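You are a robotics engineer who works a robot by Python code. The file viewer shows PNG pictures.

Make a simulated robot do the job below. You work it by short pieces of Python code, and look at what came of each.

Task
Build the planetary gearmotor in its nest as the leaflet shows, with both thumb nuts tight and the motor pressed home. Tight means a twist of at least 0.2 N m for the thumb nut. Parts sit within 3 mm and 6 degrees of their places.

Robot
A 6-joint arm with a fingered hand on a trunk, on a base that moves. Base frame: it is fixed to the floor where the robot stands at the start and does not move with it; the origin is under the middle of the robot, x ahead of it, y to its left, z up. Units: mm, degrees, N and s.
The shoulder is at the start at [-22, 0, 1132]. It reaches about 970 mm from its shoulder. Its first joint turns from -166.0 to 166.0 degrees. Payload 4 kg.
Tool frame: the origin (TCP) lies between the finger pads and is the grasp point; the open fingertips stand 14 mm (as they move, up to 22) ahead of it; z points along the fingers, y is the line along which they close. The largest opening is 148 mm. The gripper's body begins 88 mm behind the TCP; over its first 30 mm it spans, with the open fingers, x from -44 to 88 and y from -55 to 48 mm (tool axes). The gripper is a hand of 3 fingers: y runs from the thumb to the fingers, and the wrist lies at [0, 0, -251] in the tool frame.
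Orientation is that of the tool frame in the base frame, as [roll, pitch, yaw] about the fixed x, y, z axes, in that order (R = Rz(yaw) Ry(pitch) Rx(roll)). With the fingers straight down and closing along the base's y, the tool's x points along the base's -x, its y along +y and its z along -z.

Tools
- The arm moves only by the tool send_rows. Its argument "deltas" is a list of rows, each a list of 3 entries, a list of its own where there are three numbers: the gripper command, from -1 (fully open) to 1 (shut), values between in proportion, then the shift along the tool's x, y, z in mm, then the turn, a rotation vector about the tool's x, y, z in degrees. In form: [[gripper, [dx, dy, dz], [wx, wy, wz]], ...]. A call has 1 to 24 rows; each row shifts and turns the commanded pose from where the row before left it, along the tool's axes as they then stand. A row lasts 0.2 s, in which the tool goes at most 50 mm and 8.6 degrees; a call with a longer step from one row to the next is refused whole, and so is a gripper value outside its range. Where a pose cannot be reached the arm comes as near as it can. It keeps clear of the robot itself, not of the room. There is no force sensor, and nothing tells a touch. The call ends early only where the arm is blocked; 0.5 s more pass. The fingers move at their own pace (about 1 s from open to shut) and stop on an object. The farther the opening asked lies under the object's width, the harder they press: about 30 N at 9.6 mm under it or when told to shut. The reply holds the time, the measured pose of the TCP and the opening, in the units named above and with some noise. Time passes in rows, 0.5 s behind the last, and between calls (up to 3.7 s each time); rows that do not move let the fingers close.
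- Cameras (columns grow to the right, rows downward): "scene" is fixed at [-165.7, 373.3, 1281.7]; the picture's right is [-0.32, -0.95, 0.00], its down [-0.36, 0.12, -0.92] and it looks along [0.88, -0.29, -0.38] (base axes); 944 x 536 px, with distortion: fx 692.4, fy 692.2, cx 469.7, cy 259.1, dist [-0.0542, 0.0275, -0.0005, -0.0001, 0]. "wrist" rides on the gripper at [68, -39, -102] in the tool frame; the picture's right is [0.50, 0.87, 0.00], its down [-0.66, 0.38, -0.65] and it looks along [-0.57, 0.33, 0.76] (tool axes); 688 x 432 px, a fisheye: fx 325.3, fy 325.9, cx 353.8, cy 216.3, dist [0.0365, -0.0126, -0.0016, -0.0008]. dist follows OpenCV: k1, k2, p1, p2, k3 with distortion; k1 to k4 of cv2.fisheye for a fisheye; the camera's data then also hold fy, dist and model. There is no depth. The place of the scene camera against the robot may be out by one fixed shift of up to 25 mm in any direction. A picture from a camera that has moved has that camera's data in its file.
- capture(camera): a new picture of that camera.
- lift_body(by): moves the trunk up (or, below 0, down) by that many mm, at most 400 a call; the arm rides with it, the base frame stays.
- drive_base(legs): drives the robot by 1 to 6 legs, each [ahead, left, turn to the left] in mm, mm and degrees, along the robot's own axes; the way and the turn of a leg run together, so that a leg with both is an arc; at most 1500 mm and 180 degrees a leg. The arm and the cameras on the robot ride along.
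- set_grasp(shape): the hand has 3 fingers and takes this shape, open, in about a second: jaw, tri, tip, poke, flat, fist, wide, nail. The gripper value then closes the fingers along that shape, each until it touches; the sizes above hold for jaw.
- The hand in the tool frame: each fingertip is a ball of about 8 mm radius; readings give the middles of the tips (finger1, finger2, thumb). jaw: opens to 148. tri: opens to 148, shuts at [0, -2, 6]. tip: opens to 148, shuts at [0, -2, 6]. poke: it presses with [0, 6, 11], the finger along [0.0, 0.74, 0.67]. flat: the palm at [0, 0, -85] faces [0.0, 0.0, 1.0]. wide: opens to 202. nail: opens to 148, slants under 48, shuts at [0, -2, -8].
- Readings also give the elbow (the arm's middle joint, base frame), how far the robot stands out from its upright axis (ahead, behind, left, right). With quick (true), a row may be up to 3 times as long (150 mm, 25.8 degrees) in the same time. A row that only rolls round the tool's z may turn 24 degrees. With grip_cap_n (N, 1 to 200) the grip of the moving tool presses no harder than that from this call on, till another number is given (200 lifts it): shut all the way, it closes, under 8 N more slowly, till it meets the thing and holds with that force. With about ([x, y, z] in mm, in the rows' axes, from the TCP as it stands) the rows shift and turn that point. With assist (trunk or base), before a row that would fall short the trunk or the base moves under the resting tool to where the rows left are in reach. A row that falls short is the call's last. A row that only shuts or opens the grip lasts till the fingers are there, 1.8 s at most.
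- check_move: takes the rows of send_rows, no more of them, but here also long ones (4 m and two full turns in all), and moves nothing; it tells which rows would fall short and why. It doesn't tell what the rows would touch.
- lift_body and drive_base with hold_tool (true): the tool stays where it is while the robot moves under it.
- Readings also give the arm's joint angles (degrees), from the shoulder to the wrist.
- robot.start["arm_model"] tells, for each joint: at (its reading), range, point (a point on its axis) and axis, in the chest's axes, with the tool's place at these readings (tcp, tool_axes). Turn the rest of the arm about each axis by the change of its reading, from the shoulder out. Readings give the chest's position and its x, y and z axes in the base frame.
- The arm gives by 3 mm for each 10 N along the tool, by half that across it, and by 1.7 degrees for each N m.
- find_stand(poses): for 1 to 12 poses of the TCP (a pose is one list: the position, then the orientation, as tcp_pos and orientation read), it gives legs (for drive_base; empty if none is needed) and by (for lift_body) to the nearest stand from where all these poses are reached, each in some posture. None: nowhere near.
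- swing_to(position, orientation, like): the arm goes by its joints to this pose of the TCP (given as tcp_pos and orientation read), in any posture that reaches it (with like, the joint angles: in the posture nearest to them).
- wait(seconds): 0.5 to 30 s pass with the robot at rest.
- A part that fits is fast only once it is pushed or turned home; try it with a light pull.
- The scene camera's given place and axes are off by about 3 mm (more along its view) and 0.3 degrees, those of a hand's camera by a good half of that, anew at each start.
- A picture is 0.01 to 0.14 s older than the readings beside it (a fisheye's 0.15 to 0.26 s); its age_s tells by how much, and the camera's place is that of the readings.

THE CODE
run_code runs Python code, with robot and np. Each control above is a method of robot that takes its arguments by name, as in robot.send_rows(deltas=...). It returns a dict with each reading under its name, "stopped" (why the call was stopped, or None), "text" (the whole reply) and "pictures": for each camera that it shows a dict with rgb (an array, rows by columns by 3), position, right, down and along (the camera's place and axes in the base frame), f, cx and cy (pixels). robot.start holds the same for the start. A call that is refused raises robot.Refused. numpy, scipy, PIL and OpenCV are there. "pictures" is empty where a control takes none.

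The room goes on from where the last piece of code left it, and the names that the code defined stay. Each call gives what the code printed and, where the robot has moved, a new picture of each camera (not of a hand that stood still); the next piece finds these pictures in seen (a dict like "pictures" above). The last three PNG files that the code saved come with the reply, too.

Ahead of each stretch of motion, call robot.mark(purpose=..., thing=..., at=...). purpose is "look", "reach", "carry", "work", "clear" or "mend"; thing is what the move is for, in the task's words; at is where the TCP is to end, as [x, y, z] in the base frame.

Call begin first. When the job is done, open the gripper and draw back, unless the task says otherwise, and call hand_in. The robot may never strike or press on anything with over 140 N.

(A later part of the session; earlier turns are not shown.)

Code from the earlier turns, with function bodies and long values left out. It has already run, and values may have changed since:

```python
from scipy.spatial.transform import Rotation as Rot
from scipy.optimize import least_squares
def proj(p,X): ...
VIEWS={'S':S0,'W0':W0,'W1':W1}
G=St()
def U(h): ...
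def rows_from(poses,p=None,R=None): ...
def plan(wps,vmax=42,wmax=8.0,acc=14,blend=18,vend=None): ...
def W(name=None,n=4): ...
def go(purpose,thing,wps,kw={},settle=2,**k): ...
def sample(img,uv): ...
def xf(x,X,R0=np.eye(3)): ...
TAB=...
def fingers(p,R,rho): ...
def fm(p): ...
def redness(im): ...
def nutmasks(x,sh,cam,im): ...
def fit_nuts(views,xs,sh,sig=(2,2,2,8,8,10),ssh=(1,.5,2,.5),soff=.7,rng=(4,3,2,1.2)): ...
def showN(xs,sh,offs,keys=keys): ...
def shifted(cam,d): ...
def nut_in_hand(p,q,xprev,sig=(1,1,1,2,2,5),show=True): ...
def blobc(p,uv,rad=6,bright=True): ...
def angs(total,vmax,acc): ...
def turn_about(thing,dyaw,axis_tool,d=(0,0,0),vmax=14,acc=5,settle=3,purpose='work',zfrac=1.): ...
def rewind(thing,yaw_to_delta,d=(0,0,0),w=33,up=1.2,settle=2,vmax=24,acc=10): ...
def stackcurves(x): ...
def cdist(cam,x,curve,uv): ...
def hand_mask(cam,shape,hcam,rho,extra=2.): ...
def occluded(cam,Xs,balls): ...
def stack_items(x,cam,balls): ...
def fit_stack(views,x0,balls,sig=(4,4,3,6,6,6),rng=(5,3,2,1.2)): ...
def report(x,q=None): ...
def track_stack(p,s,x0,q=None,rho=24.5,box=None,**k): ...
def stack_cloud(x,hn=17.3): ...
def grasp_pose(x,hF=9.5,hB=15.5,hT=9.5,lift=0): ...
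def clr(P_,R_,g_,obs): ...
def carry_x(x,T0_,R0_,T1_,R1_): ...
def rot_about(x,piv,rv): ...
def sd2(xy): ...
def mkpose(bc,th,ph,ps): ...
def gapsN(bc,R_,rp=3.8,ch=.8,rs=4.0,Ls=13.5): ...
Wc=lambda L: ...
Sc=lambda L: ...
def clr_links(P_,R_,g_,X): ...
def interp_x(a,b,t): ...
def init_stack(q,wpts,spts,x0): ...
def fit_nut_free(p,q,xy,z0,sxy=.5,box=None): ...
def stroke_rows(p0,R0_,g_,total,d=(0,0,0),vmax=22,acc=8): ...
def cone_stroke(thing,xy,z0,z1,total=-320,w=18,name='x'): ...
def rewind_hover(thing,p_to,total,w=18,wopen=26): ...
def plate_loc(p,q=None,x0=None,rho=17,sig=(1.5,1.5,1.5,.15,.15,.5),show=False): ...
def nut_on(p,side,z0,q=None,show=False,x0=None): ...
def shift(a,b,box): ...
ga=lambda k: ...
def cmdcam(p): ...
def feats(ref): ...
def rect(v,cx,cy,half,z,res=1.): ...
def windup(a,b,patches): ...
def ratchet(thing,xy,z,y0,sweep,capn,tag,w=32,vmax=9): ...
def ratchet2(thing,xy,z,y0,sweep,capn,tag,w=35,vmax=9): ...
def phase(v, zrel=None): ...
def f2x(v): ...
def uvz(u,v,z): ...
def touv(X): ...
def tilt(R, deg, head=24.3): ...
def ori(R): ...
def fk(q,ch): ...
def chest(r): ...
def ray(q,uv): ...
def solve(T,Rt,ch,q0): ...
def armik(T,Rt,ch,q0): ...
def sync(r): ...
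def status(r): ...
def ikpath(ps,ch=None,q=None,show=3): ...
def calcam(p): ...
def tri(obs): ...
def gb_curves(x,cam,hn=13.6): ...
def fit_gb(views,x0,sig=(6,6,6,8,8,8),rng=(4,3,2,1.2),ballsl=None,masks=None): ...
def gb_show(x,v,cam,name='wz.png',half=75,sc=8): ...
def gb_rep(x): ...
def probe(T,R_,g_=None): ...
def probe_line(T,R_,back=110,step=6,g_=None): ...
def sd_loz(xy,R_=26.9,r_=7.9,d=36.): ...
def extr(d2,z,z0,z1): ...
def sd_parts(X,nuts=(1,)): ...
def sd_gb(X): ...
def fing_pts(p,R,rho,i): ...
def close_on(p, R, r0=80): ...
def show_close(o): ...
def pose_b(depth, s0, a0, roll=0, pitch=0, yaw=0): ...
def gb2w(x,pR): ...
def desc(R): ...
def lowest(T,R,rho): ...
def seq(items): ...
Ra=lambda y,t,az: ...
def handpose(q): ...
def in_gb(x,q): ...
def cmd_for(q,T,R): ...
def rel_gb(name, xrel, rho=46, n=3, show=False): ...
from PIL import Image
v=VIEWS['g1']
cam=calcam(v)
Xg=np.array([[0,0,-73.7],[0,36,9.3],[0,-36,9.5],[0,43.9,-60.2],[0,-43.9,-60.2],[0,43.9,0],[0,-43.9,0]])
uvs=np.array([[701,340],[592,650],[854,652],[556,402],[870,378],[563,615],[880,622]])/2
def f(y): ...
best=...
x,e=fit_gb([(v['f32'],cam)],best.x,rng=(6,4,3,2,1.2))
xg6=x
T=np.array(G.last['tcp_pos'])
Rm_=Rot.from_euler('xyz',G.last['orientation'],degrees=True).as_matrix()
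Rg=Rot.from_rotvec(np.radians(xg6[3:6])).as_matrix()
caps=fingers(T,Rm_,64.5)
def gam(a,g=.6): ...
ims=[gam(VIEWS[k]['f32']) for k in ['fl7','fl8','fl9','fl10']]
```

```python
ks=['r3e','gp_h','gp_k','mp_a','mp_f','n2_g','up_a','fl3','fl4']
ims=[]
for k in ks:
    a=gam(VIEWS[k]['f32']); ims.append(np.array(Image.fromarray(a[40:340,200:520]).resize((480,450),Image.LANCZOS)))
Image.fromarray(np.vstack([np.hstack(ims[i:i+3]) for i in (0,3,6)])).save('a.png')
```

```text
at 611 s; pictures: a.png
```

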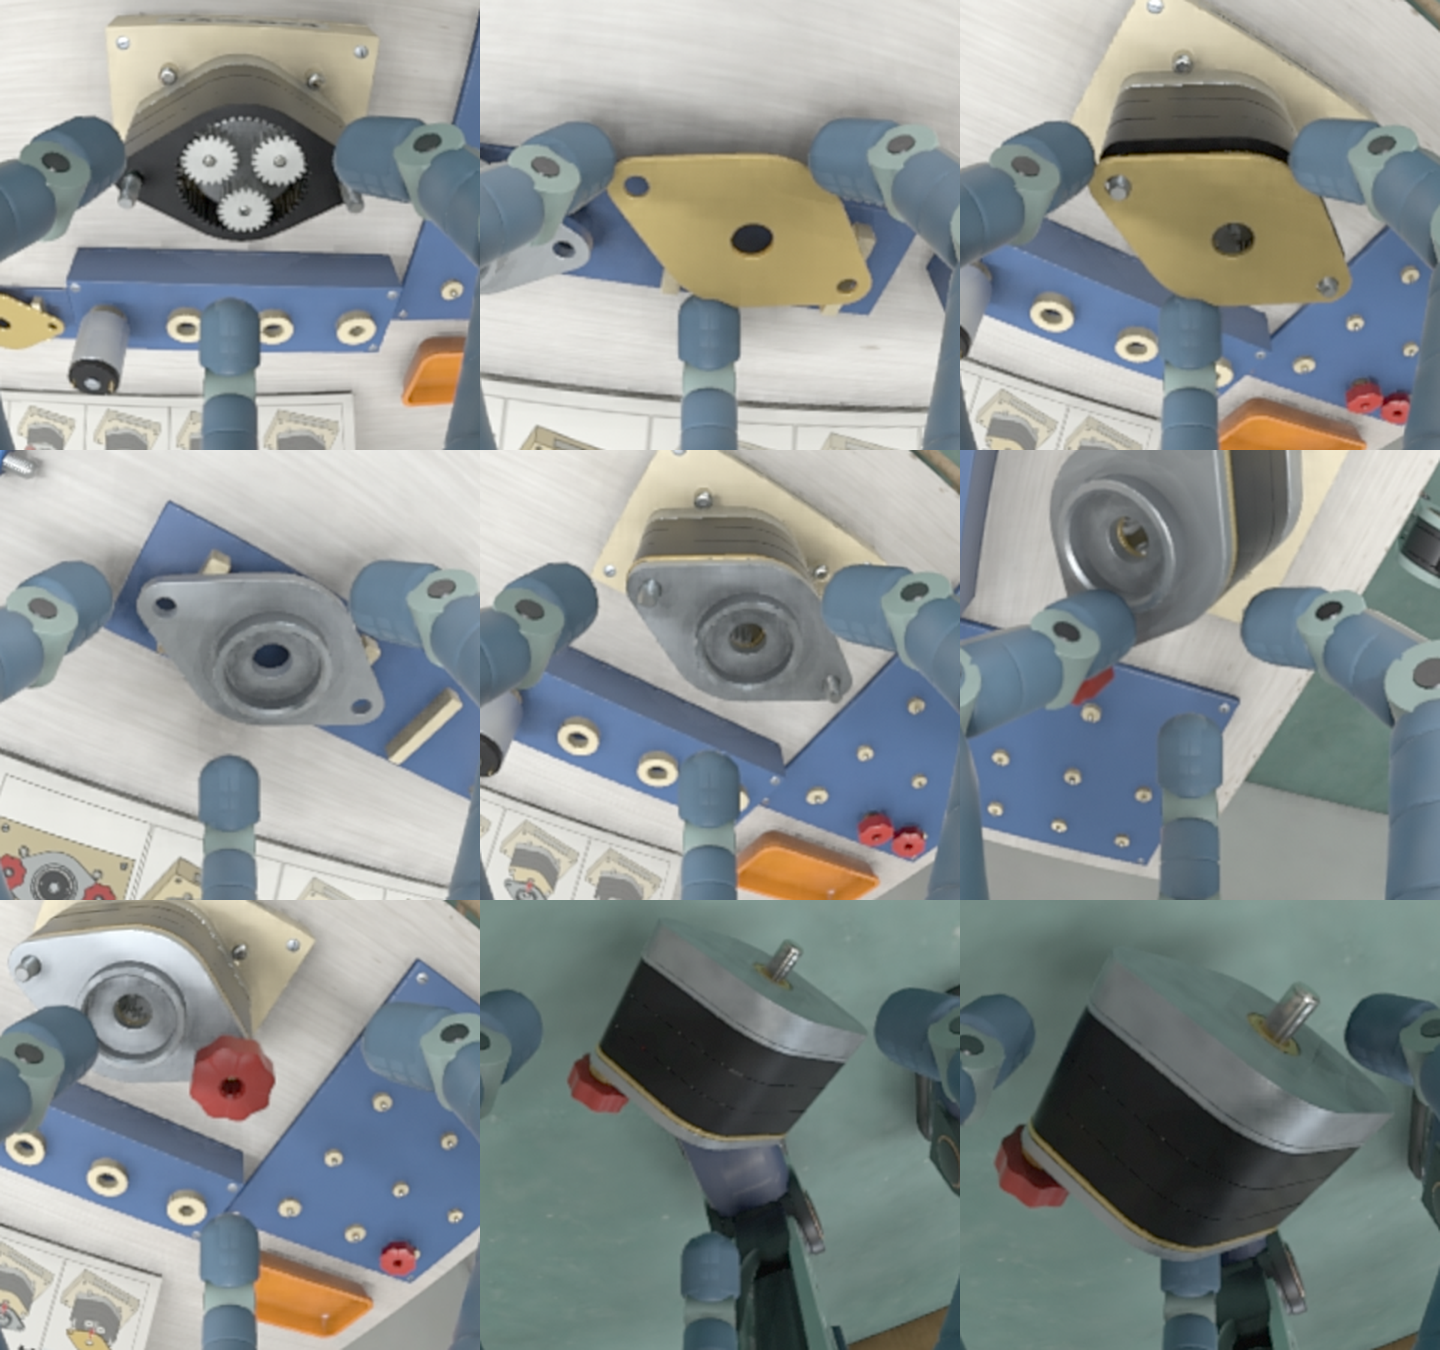

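```python
def pnp(cam,Xg,uvs,x0):
    r=least_squares(lambda y:(proj(cam,xf(y,Xg))-np.array(uvs)).ravel(),x0); return r.x,r.fun
pts={'fl7':([[0,36,9.3],[0,-36,9.5],[0,43.9,-60.2],[0,43.9,0],[0,-43.9,0],[0,0,-73.7],[0,-43.9,-60.2]],[[273,243],[424,299],[316,94],[265,216],[440,284],[432,103],[503,183]]),
     'fl9':([[0,36,9.3],[0,-36,9.5],[0,43.9,-60.2],[0,43.9,0],[0,-43.9,0],[0,-43.9,-46.6]],[[290,263],[437,301],[300,118],[281,241],[457,290],[489,195]])}
lg={'fl7':-5,'fl9':-3}
FX={}
for k in pts:
    v_=VIEWS[k]; c_=calcam(v_); x_,fun=pnp(c_,np.array(pts[k][0],float),pts[k][1],xg6); print(k,fun.round(1)); gb_rep(x_)
    T_=v_['tcp']; R_=Rot.from_euler('xyz',v_['ori'],degrees=True).as_matrix(); tips=np.array(G.log[lg[k]][3]['fingertips'])
    x2,e=fit_gb([(v_['f32'],c_)],x_,rng=(4,3,2,1.2)); print(e); gb_rep(x2); FX[k]=x2
    Rg=Rot.from_rotvec(np.radians(x2[3:6])).as_matrix(); print(T_,G.log[lg[k]][3]['tcp_pos'])
    for t in tips: print('   ',(Rg.T@(T_+R_@t-x2[:3])).round(1))
    gb_show(x2,v_,c_,name=k+'.png',half=130,sc=4)
```

```text
fl7 [ 4.3  0.5 -7.5 -1.4 -0.3 -3.9  2.3  3.9 -0.3  4.  -0.5  1.1  1.8 -3.9]
centre uv [ 299.6 -221.2  136.7] axis az 134.1 elev 18.8 nut dir [ 0.56  0.73 -0.39] elev -23.0 lowest [ 313.7 -235.   101.6] top 171.9
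0.40561761299889376
centre uv [ 297.7 -221.2  134.3] axis az 133.3 elev 16.8 nut dir [ 0.62  0.72 -0.32] elev -18.7 lowest [ 311.9 -236.5   99.9] top 168.7
[368.2 -63.  137.8] [368.2, -63.0, 137.8]
    [ 11.1  -6.3 -64.4]
    [ 0.9  2.4 -4.6]
    [  6.8  47.6 -31.9]
fl9 [ 2.5  0.2 -1.8  1.3  0.  -1.1 -0.9  0.9  0.1 -0.8  0.1 -0.4]
centre uv [ 294.3 -219.1  136.4] axis az 143.9 elev 27.4 nut dir [ 0.32  0.83 -0.45] elev -26.9 lowest [ 306.2 -227.    98.7] top 174.1
0.42370541276373297
centre uv [ 294.5 -219.3  136.4] axis az 144.0 elev 28.8 nut dir [ 0.29  0.84 -0.46] elev -27.7 lowest [ 323.2 -202.4   98.3] top 174.8
[368. -63. 141.] [366.1, -64.9, 132.2]
    [ 19.2  -4.4 -63.6]
    [  0.3   2.  -10.5]
    [ 22.5  27.6 -38.4]
at 611 s; pictures: fl7.png, fl9.png
```

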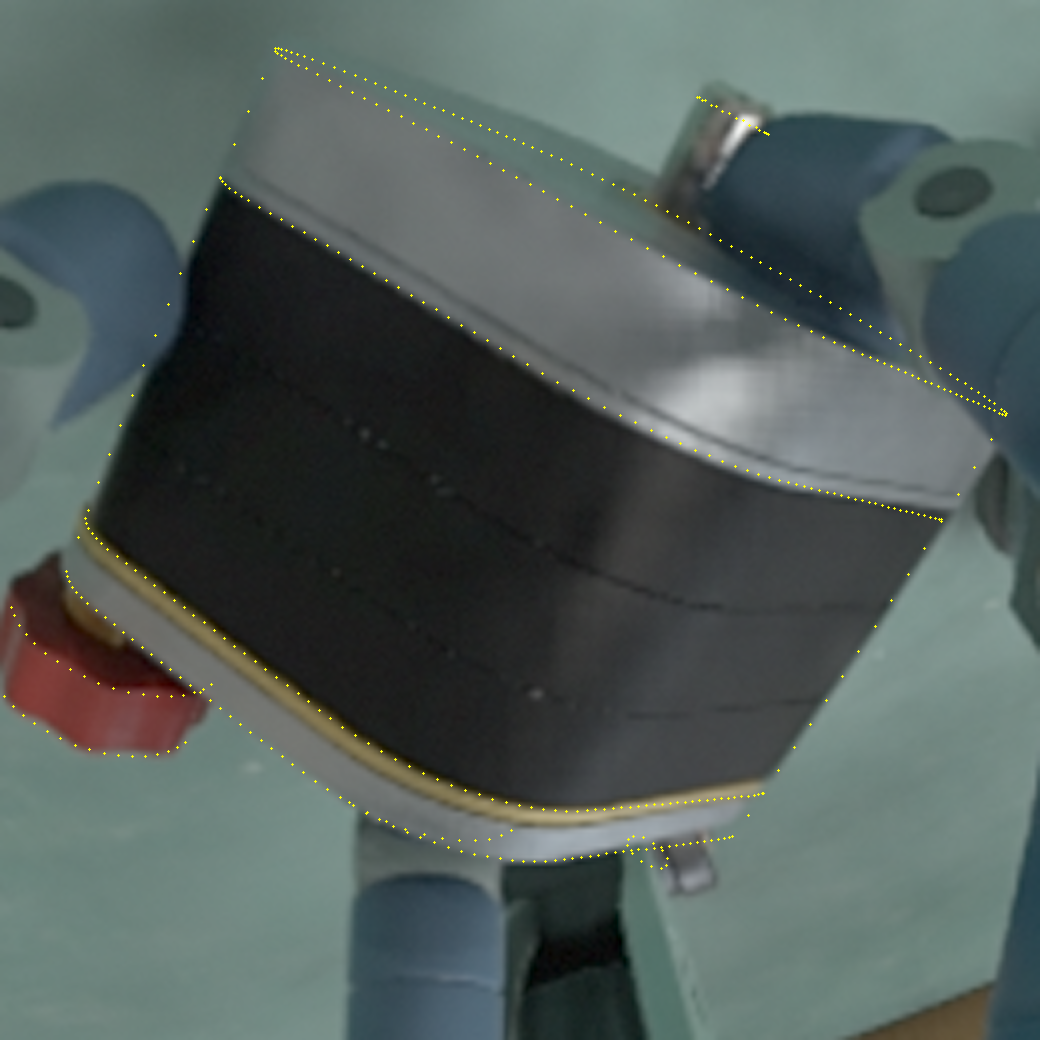

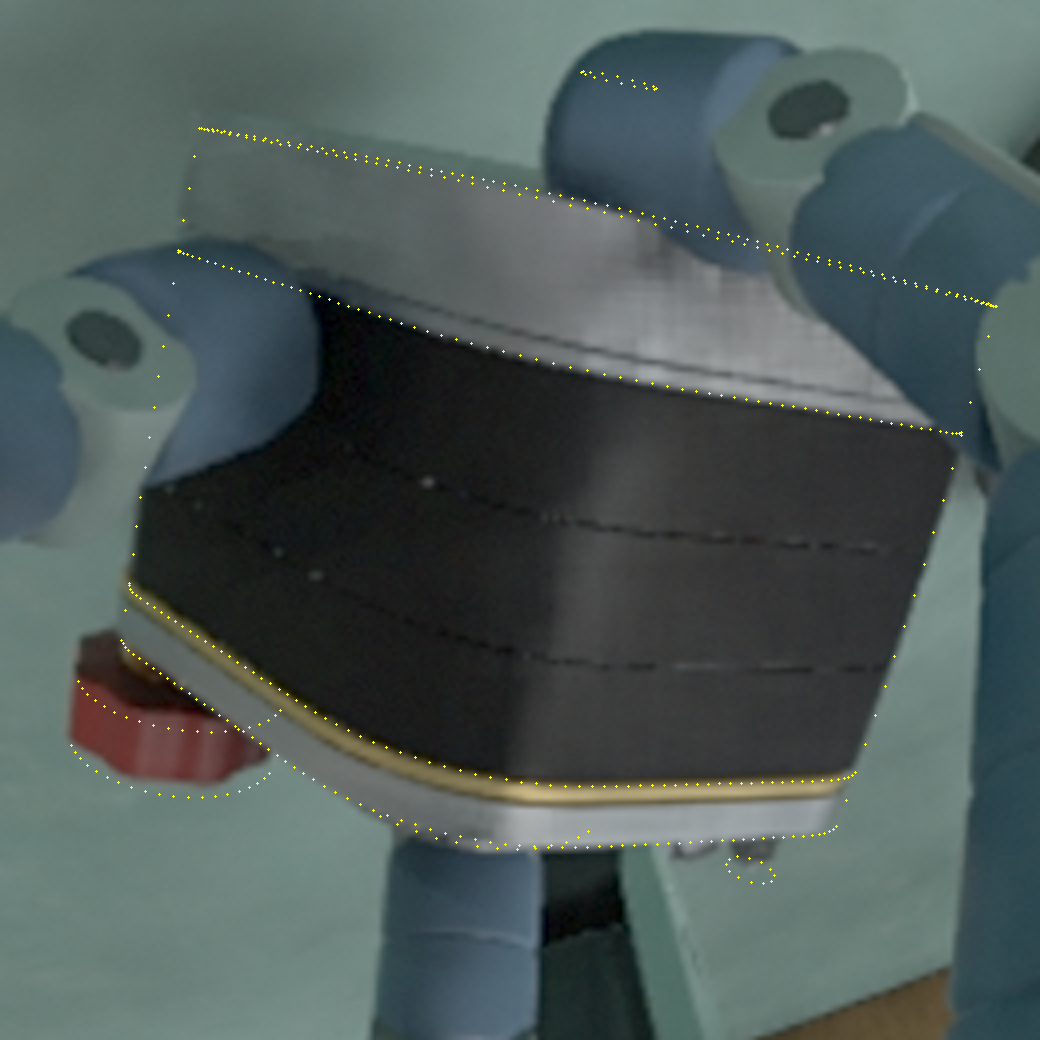

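```python
print(TAB['F'].round(1)); 
for r_ in (20,28,40,50,64.5,80):
    c=fingers(np.zeros(3),np.eye(3),r_)[3]; d=c[0]-c[1]; print(r_,np.degrees(np.arctan2(-(d@U(150)),d[2])).round(1),np.linalg.norm(d).round(1))
d1=uvz(8*np.cos(np.radians(-28)),8*np.sin(np.radians(-28)),11)
ps=plan([dict(p=G.p+d1,v=3),dict(p=G.p+d1+[0,0,22],v=3)])
print(len(ps)); print(robot.check_move(deltas=rows_from(ps))['text']); print(ikpath(ps))
```

```text
[[  5.7  22.4  -6.2  37.9 -36.8]
 [ 15.3  31.7  -7.3  46.5 -37.5]
 [ 25.7  41.5  -7.8  53.5 -39.4]
 [ 48.5  60.7 -11.2  64.6 -44.7]
 [ 82.   78.5 -14.6  67.  -46.3]]
20 44.6 19.8
28 41.9 19.8
40 34.5 20.0
50 27.4 20.2
64.5 7.3 19.6
80 -12.8 21.5
12
would fall short: row 12 (row 12: the arm would meet the robot's body; short by 3.0 mm and 0.0 degrees; the last pose is in reach with the trunk moved by 50.0 mm; with assist the robot looks for a place from which the rows are in reach)
fingertips at the last pose, as now bent (base frame): [[414.0, -115.0, 166.0], [311.0, -73.0, 169.0], [398.0, -9.0, 143.0]]
0 [-16, 110, 0, 68, -68, 8, -138] e 0.0 elbow [ 373. -199.  720.] wrist [ 351. -184.  374.] tcp [ 306. -214.  129.]
3 [-16, 108, 0, 69, -71, 8, -135] e 0.0 elbow [ 379. -200.  728.] wrist [ 355. -186.  381.] tcp [ 310. -216.  136.]
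6 [-15, 107, 0, 72, -76, 7, -130] e 0.0 elbow [ 385. -199.  736.] wrist [ 357. -187.  389.] tcp [ 311. -217.  145.]
9 [-16, 105, 0, 74, -84, 7, -122] e 0.0 elbow [ 391. -198.  744.] wrist [ 357. -187.  398.] tcp [ 311. -217.  154.]
11 [-16, 104, 0, 76, -88, 7, -118] e 0.0 elbow [ 394. -197.  750.] wrist [ 357. -187.  404.] tcp [ 311. -217.  160.]
[[ -15.93  109.57    0.     67.53  -67.88    7.7  -137.79]
 [ -15.77  109.11    0.     68.09  -68.68    7.65 -137.13]
 [ -15.63  108.64    0.     68.67  -69.54    7.61 -136.41]
 [ -15.52  108.16    0.     69.3   -70.73    7.55 -135.32]
 [ -15.46  107.67    0.     70.    -72.26    7.48 -133.84]
 [ -15.43  107.16    0.     70.76  -74.15    7.41 -131.96]
 [ -15.44  106.64    0.     71.58  -76.41    7.33 -129.68]
 [ -15.46  106.12    0.     72.42  -78.81    7.27 -127.23]
 [ -15.49  105.61    0.     73.25  -81.2     7.21 -124.8 ]
 [ -15.51  105.1     0.     74.06  -83.56    7.17 -122.39]
 [ -15.54  104.59    0.     74.87  -85.9     7.15 -120.01]
 [ -15.56  104.09    0.     75.66  -88.2     7.13 -117.67]]
at 611 s; pictures: scene, wrist
```

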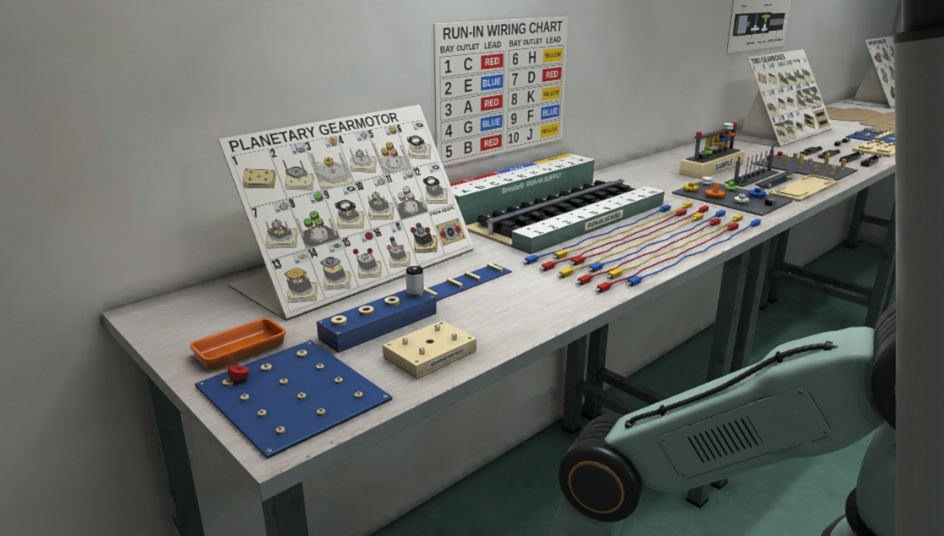

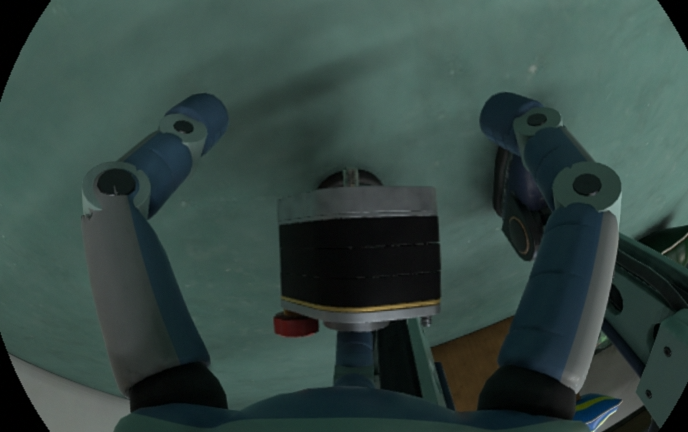

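```python
def tipsw(r=None):
    r=r or G.last; T=np.array(r['tcp_pos']); R_=Rot.from_euler('xyz',r['orientation'],degrees=True).as_matrix(); return np.array([T+R_@np.array(t) for t in r['fingertips']])
def follow(v,x_prev,v_prev,rng=(8,6,4,3,2,1.2)):
    # start once from 'stayed in the world' and once from 'moved with the hand'
    c=calcam(v); out=[]
    Ra_=Rot.from_euler('xyz',v_prev['ori'],degrees=True); Rb_=Rot.from_euler('xyz',v['ori'],degrees=True); D=Rb_*Ra_.inv()
    xh=np.r_[v['tcp']+D.apply(x_prev[:3]-v_prev['tcp']),np.degrees((D*Rot.from_rotvec(np.radians(x_prev[3:6]))).as_rotvec())]
    for x0 in (xh,x_prev):
        x,e=fit_gb([(v['f32'],c)],x0,rng=rng); out.append((e,x))
    out.sort(key=lambda t:t[0]); print([round(o[0],2) for o in out]); return out[0][1]
def rep(x,r=None):
    gb_rep(x); Rg=Rot.from_rotvec(np.radians(x[3:6])).as_matrix(); print('tips in gb',[(Rg.T@(t-x[:3])).round(1).tolist() for t in tipsw(r)])
p0=G.p.copy()
r=go('mend','gearbox',[dict(p=p0+d1,v=3)],settle=1)
v=W('g2',2); print(np.array(r['tcp_pos'])-G.p, r['fingertips'])
xg7=follow(v,xg6,VIEWS['g1']); rep(xg7); gb_show(xg7,v,calcam(v),half=110,sc=4)
```

```text
t 612.3 tcp [375.6 -64.8 142.7] cmd [372.98 -69.52 137.6 ] err [2.62 4.72 5.1 ] rot err [-1.92 -0.16  0.44] yaw 336.6 w 110.2 stopped None
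   tips [[54.9, 32.0, 4.9], [-56.5, 30.8, 5.8], [-0.3, -63.9, 5.1]] q [-16.8, 107.3, 0.0, 69.0, -60.0, 10.1, -145.0]
[2.62 4.72 5.1 ] [[54.9, 32.0, 4.9], [-56.5, 30.8, 5.8], [-0.3, -63.9, 5.1]]
[0.42, 0.46]
centre uv [ 261.9 -198.6  132. ] axis az 152.1 elev 49.6 nut dir [ 0.04  0.94 -0.35] elev -20.2 lowest [ 275.  -171.2   91.6] top 176.7
tips in gb [[49.0, -74.3, -82.3], [2.2, -0.0, -13.8], [79.4, 32.0, -85.5]]
at 612 s; pictures: scene, wrist, wz.png
```

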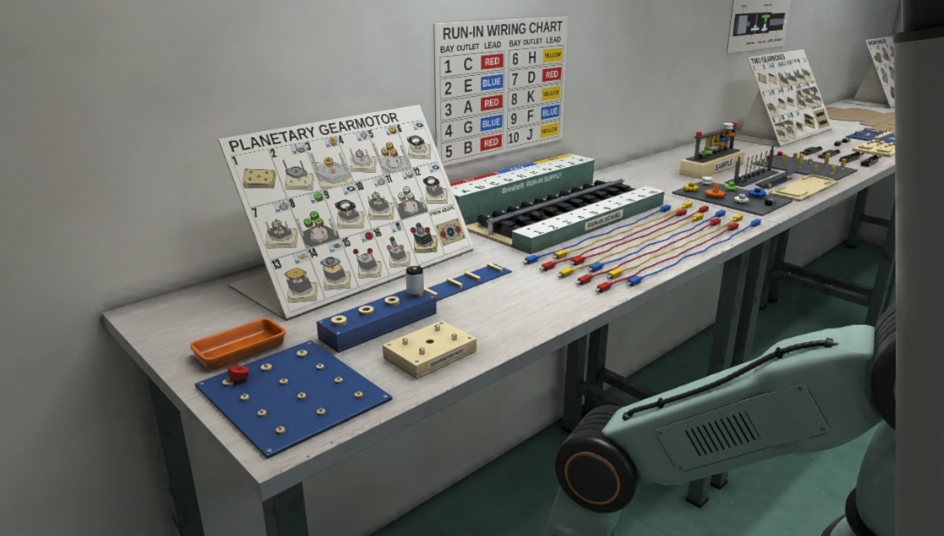

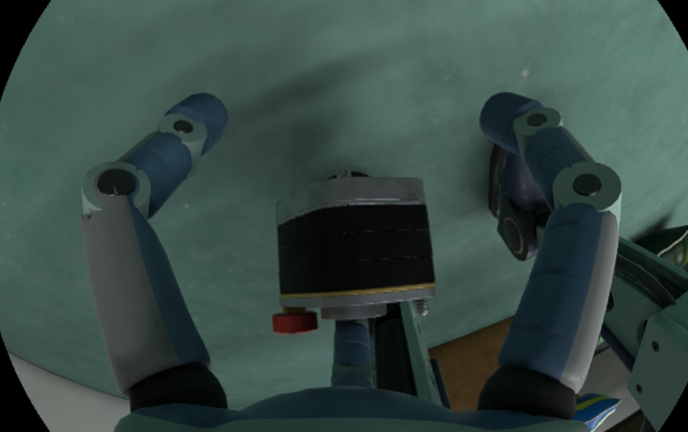

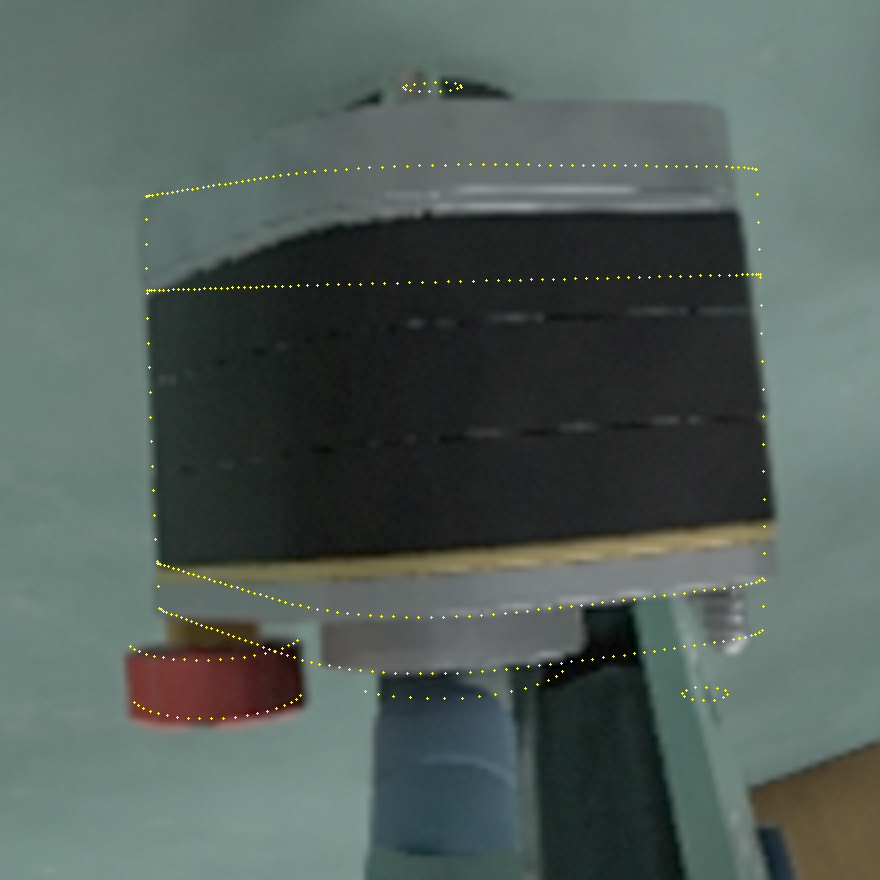

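```python
def edge_score(v,cam,x):
    g2=(255*(v['f32']/255)**.6).astype(np.float32); tot=0;n=0
    for c_,m in gb_curves(x,cam):
        uv=proj(cam,xf(x,c_)); t=np.gradient(uv,axis=0); t/=np.linalg.norm(t,axis=1)[:,None]+1e-9; nn=np.stack([t[:,1],-t[:,0]],1)
        k=(m>0)&(uv[:,0]>5)&(uv[:,1]>5)&(uv[:,0]<683)&(uv[:,1]<427)
        if k.sum()==0: continue
        g=np.linalg.norm(sample(g2,uv[k]+nn[k]*.9)-sample(g2,uv[k]-nn[k]*.9),axis=-1); tot+=(np.minimum(g,30)*m[k]).sum(); n+=m[k].sum()
    return tot/n
def multi(v,x0,piv=(0,0,0),n=14,sr=9,sp=3,seed=0,rng=(7,5,3,2,1.2)):
    c=calcam(v); rs=np.random.RandomState(seed); out=[]; pw=xf(x0,[piv])[0]
    for i in range(n):
        D=Rot.from_rotvec(np.radians(rs.randn(3)*sr*(i>0))); R_=D*Rot.from_rotvec(np.radians(x0[3:6]))
        xs=np.r_[pw+rs.randn(3)*sp*(i>0)-R_.apply(piv),np.degrees(R_.as_rotvec())]
        x,e=fit_gb([(v['f32'],c)],xs,sig=(12,12,12,15,15,15),rng=rng); out.append((-edge_score(v,c,x),e,x))
    out.sort(key=lambda t:t[0]); print([(round(-o[0],1),round(o[1],2)) for o in out[:5]]); return out[0][2]
import time; t0=time.time()
x0=xg6.copy(); x0[:3]+=v['tcp']-VIEWS['g1']['tcp']
xg7=multi(v,x0); print(time.time()-t0); rep(xg7); gb_show(xg7,v,calcam(v),half=110,sc=4)
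```

```text
[(np.float64(19.4), 0.37), (np.float64(15.8), 0.38), (np.float64(13.2), 0.43), (np.float64(12.8), 0.4), (np.float64(12.7), 0.5)]
14.294812440872192
centre uv [ 266.6 -198.7  132.9] axis az 151.2 elev 64.4 nut dir [-0.12  0.96 -0.27] elev -15.7 lowest [ 267.5 -167.1   92.7] top 179.8
tips in gb [[45.4, -84.3, -59.1], [-5.8, 3.1, -12.8], [87.5, 17.5, -69.4]]
at 612 s; pictures: wz.png
```

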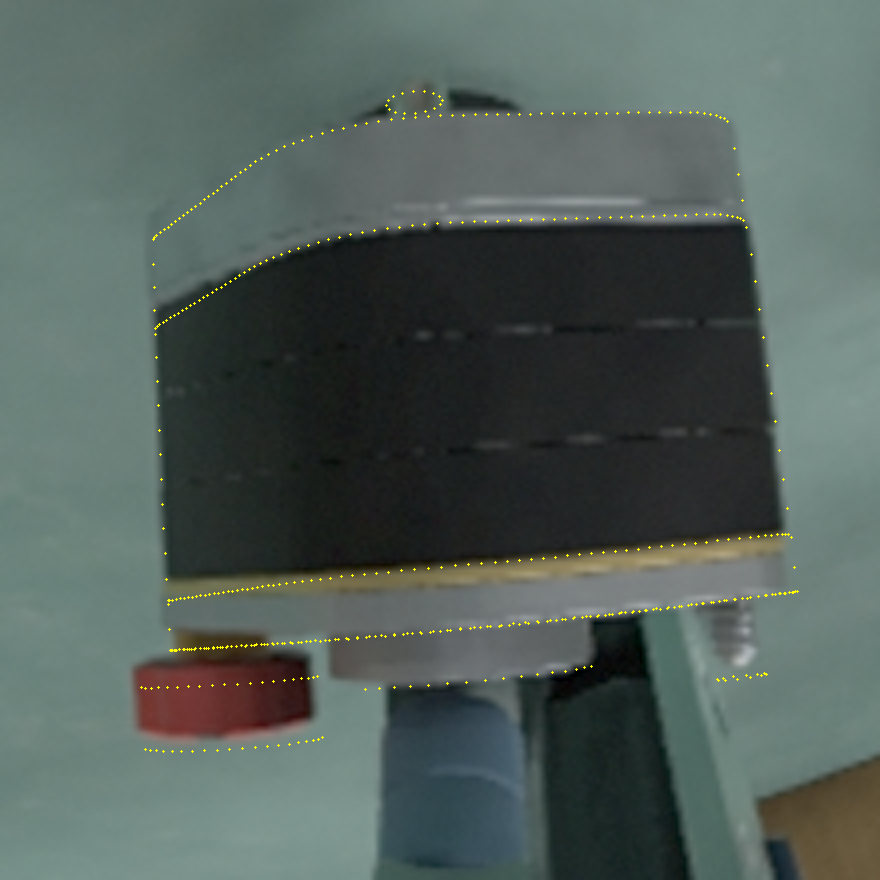

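```python
xg7=multi(v,xg7,n=10,sr=4,sp=2,rng=(6,4,3,2,1.2)); rep(xg7); gb_show(xg7,v,calcam(v),half=110,sc=4)
print(touv(xf(xg7,[[0,0,-73.7]])[0]))
```

```text
[(np.float64(24.9), 0.38), (np.float64(24.9), 0.38), (np.float64(24.9), 0.38), (np.float64(24.9), 0.4), (np.float64(20.0), 0.47)]
centre uv [ 265.6 -198.9  130.5] axis az 152.1 elev 60.7 nut dir [-0.08  0.95 -0.29] elev -16.9 lowest [ 269.8 -167.9   90. ] top 177.1
tips in gb [[47.6, -82.7, -62.7], [-3.1, 1.8, -10.8], [86.6, 20.5, -71.9]]
[ 284.52 -208.92   92.43]
at 612 s; pictures: wz.png
```

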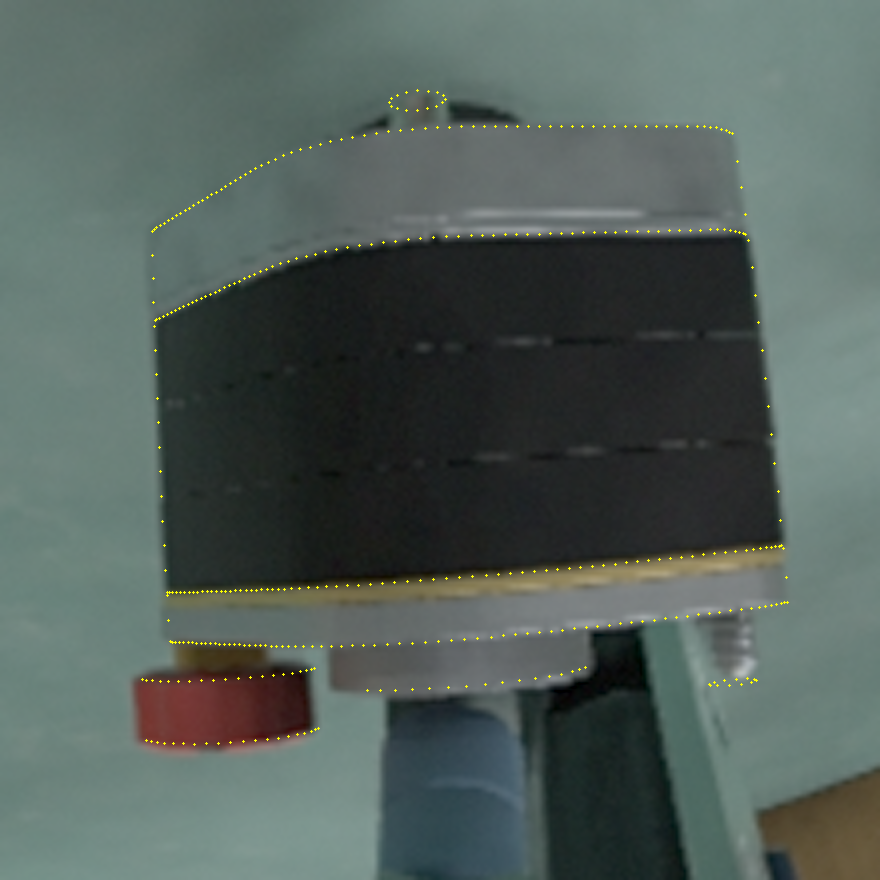

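```python
t2=tipsw()[1]; sh=xf(xg7,[[0,0,-73.7]])[0]; print(touv(t2),touv(sh))
up=np.r_[sh[:2]+uvz(1.5,-.7,0)[:2],152.5]; D=up-t2; print(touv(D))
p0=G.p.copy()
wp=[dict(p=p0+D*[.5,.5,.8],v=4),dict(p=p0+D,v=4),dict(p=p0+D+[0,0,12],v=3)]
ps=plan(wp,blend=6); print(len(ps)); print(robot.check_move(deltas=rows_from(ps))['text']); q_=ikpath(ps)
```

```text
[ 254.38 -193.35  145.56] [ 284.52 -208.92   92.43]
[ 31.64 -16.27   6.94]
14
every row is in reach
fingertips at the last pose, as now bent (base frame): [[449.0, -117.0, 163.0], [347.0, -73.0, 164.0], [434.0, -10.0, 139.0]]
0 [-15, 108, 0, 69, -69, 8, -138] e 0.0 elbow [ 382. -202.  730.] wrist [ 360. -188.  383.] tcp [ 315. -218.  139.]
3 [-14, 107, 0, 69, -64, 8, -144] e 0.0 elbow [ 386. -208.  734.] wrist [ 369. -193.  387.] tcp [ 324. -223.  142.]
6 [-13, 107, 0, 69, -58, 8, -151] e 0.0 elbow [ 389. -213.  736.] wrist [ 379. -198.  388.] tcp [ 334. -228.  144.]
9 [-12, 106, 0, 68, -54, 9, -156] e 0.0 elbow [ 392. -218.  738.] wrist [ 387. -202.  391.] tcp [ 342. -233.  146.]
12 [-12, 105, 0, 70, -57, 8, -152] e 0.0 elbow [ 397. -217.  746.] wrist [ 388. -203.  398.] tcp [ 343. -233.  154.]
13 [-12, 104, 0, 71, -59, 8, -150] e 0.0 elbow [ 399. -217.  748.] wrist [ 388. -203.  401.] tcp [ 343. -233.  157.]
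at 612 s; pictures: scene, wrist
```

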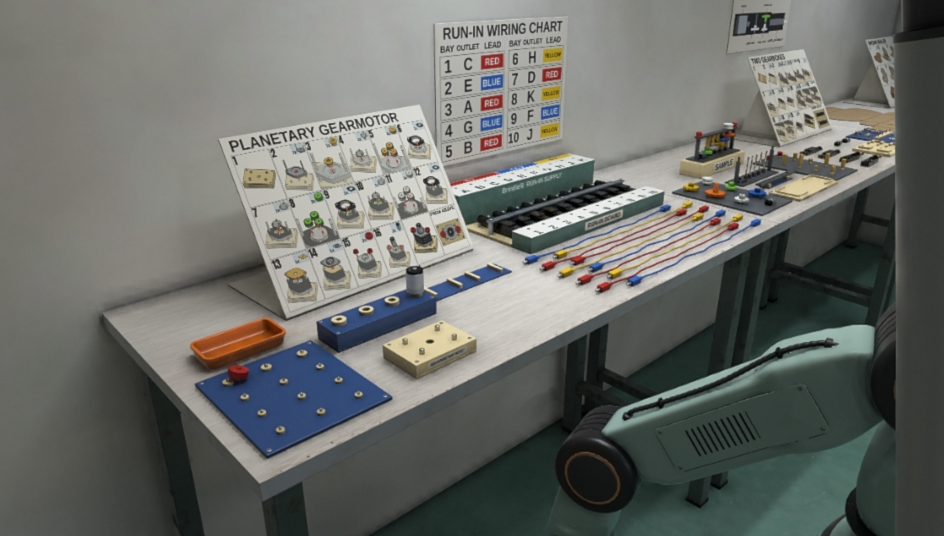

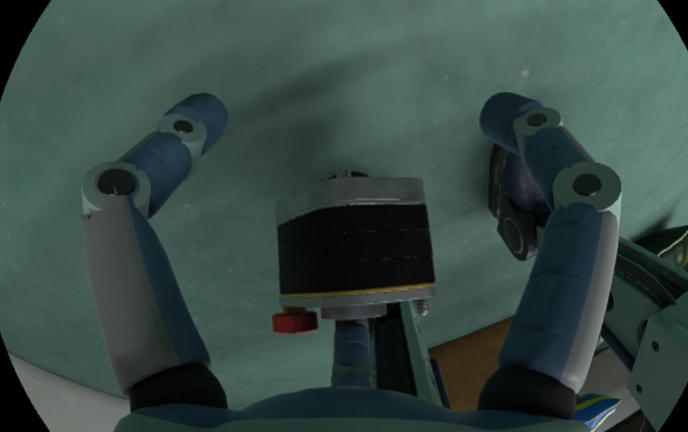

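```python
def about_pt(pt,D,Rw):
    # commanded pose after turning the hand by Rw about the world point pt and shifting by D
    T=np.array(G.last['tcp_pos']); return dict(p=G.p+(pt+Rw@(T-pt)-T)+D,R=Rw@G.R)
Rzz=lambda a:Rot.from_euler('z',a,degrees=True).as_matrix()
wp=[dict(**about_pt(t2,D*[.5,.5,.8],Rzz(-3)),v=4),dict(**about_pt(t2,D+[0,0,1],Rzz(-6)),v=4)]
r=go('mend','gearbox',wp,settle=1,blend=6)
v=W('g3',2); print(touv(tipsw()[1]))
Rg=Rot.from_rotvec(np.radians(xg7[3:6])); ax=Rg.apply([0,0,1]); dn=tipsw()[1]-sh; dn/=np.linalg.norm(dn)
Rn=Rot.align_vectors([dn],[ax])[0]*Rg; x0=np.r_[sh+Rn.apply([0,0,73.7]),np.degrees(Rn.as_rotvec())]
xg8=multi(v,x0,n=8,sr=4,sp=2); rep(xg8); gb_show(xg8,v,calcam(v),half=110,sc=4); print(touv(xf(xg8,[[0,0,-73.7]])[0]))
```

```text
t 614.9 tcp [411.  -73.2 154.1] cmd [408.87 -78.07 145.54] err [2.13 4.87 8.56] rot err [-2.09  0.37  0.35] yaw 330.6 w 111.7 stopped None
   tips [[54.9, 32.0, 4.9], [-56.4, 31.8, 6.4], [-0.3, -63.9, 5.1]] q [-12.1, 105.0, 0.0, 68.7, -43.5, 10.8, -160.5]
[ 284.86 -209.92  156.99]
[(np.float64(24.4), 0.46), (np.float64(24.3), 0.46), (np.float64(19.9), 0.42), (np.float64(16.7), 0.49), (np.float64(16.1), 0.45)]
centre uv [ 285.3 -210.8  134.2] axis az 128.8 elev 85.2 nut dir [-0.15  0.99 -0.07] elev -4.2 lowest [ 276.6 -171.1  101. ] top 176.7
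tips in gb [[52.3, -98.8, -17.4], [0.6, -0.7, -7.2], [107.7, -4.8, -35.8]]
[ 287.66 -213.7    90.65]
at 615 s; pictures: scene, wrist, wz.png
```

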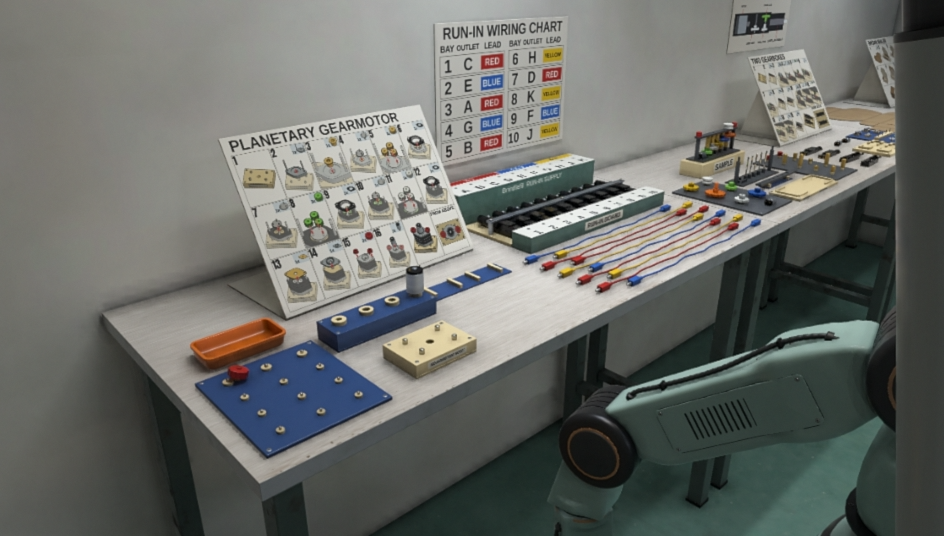

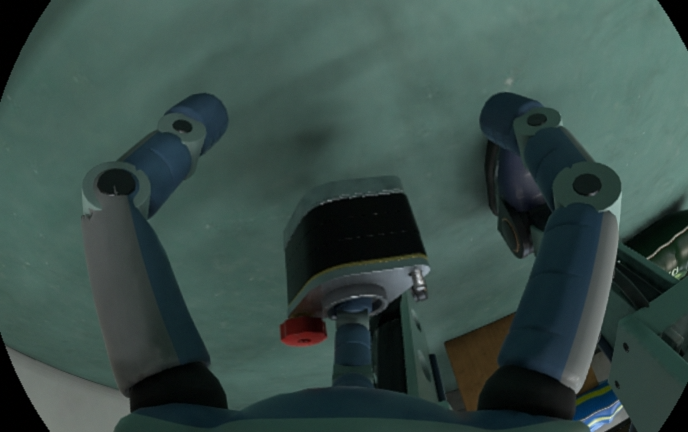

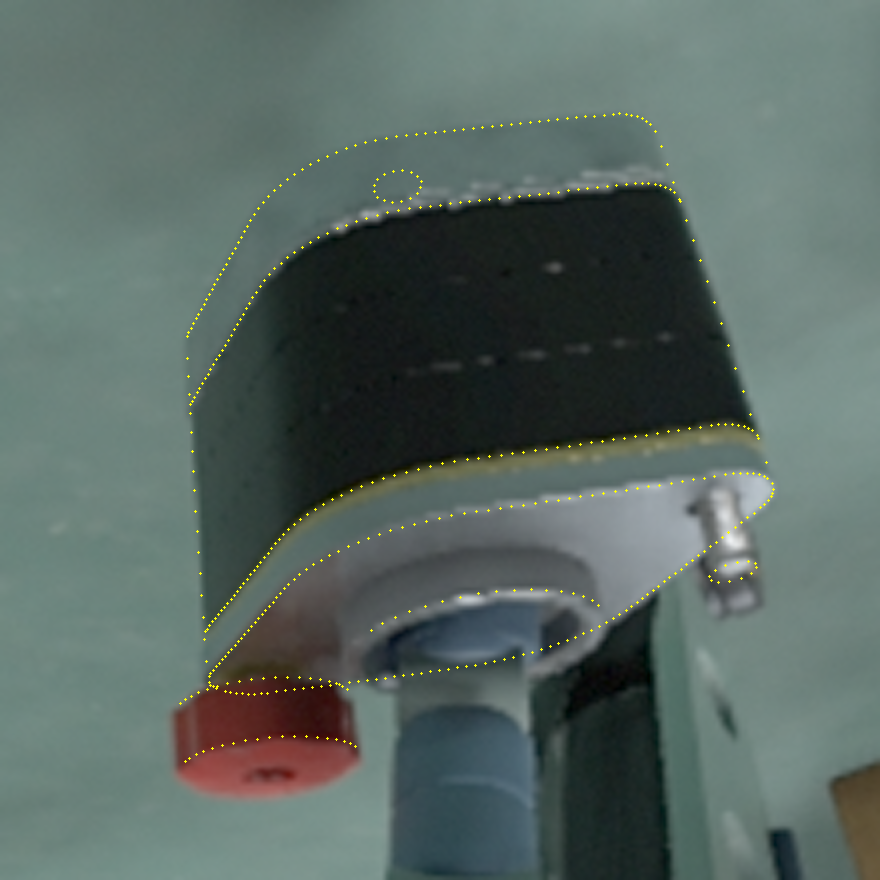

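```python
t2=tipsw()[1]
wp=[dict(**about_pt(t2,np.array([0,0,14.]),Rzz(-4)),v=3.5)]
ps=plan(wp); print(robot.check_move(deltas=rows_from(ps))['text'][:200])
r=go('mend','gearbox',wp,settle=1)
v=W('g4',2); print(touv(tipsw()[1]))
x0=xg8.copy(); x0[2]+=5
xg9=multi(v,x0,n=6,sr=3,sp=3); rep(xg9); gb_show(xg9,v,calcam(v),half=110,sc=4); print(touv(xf(xg9,[[0,0,-73.7]])[0]))
```

```text
every row is in reach
fingertips at the last pose, as now bent (base frame): [[439.0, -134.0, 167.0], [346.0, -74.0, 167.0], [444.0, -26.0, 143.0]]
t 616.4 tcp [412.5 -76.1 163. ] cmd [408.77 -82.61 159.54] err [3.73 6.51 3.46] rot err [-2.3  -0.4   0.23] yaw 326.6 w 108.8 stopped None
   tips [[54.9, 32.0, 4.9], [-55.1, 31.3, 5.5], [-0.2, -63.4, 5.8]] q [-11.5, 103.1, 0.0, 71.8, -48.9, 9.4, -151.4]
[ 288.31 -209.68  165.58]
[(np.float64(23.4), 0.43), (np.float64(21.3), 0.44), (np.float64(14.2), 0.44), (np.float64(13.9), 0.42), (np.float64(13.7), 0.44)]
centre uv [ 286.7 -214.2  140.9] axis az 43.0 elev 82.7 nut dir [-0.05  1.   -0.08] elev -4.7 lowest [ 288.1 -175.8  107.2] top 183.7
tips in gb [[54.0, -93.0, -7.4], [-0.6, 2.4, -5.0], [108.0, 2.3, -18.2]]
[ 282.66 -218.02   97.53]
at 616 s; pictures: scene, wrist, wz.png
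```

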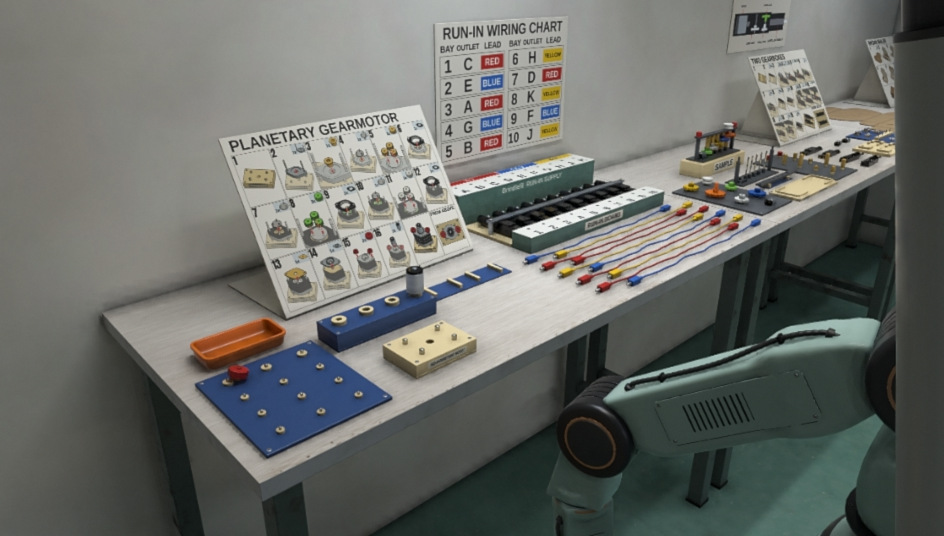

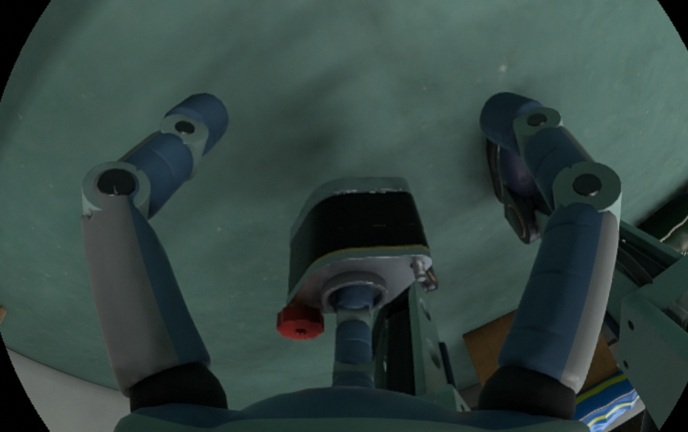

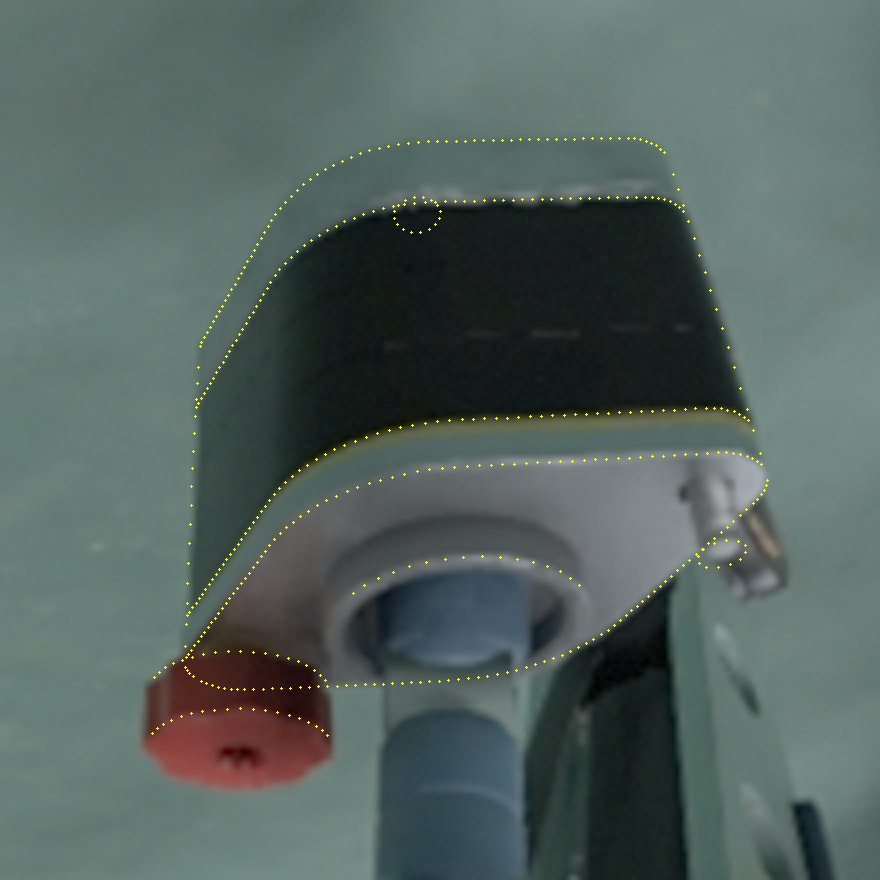

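```python
v=W('g5',2); r=G.last
xg10=multi(v,xg9,n=3,sr=2,sp=1.5); rep(xg10); print(touv(xf(xg10,[[0,0,-73.7]])[0]))
a=gam(VIEWS['g4']['f32'])[160:360,260:460]; b=gam(v['f32'])[160:360,260:460]
Image.fromarray(np.hstack([a,b])).resize((1400,700),Image.BICUBIC).save('a.png')
```

```text
[(np.float64(23.6), 0.4), (np.float64(23.6), 0.4), (np.float64(23.6), 0.41)]
centre uv [ 285.  -212.8  141.6] axis az 41.7 elev 82.7 nut dir [-0.05  1.   -0.08] elev -4.6 lowest [ 286.4 -174.3  107.9] top 184.3
tips in gb [[55.9, -94.3, -7.8], [1.0, 1.0, -5.6], [109.7, 1.2, -18.7]]
[ 280.84 -216.5    98.23]
at 617 s; pictures: a.png
```

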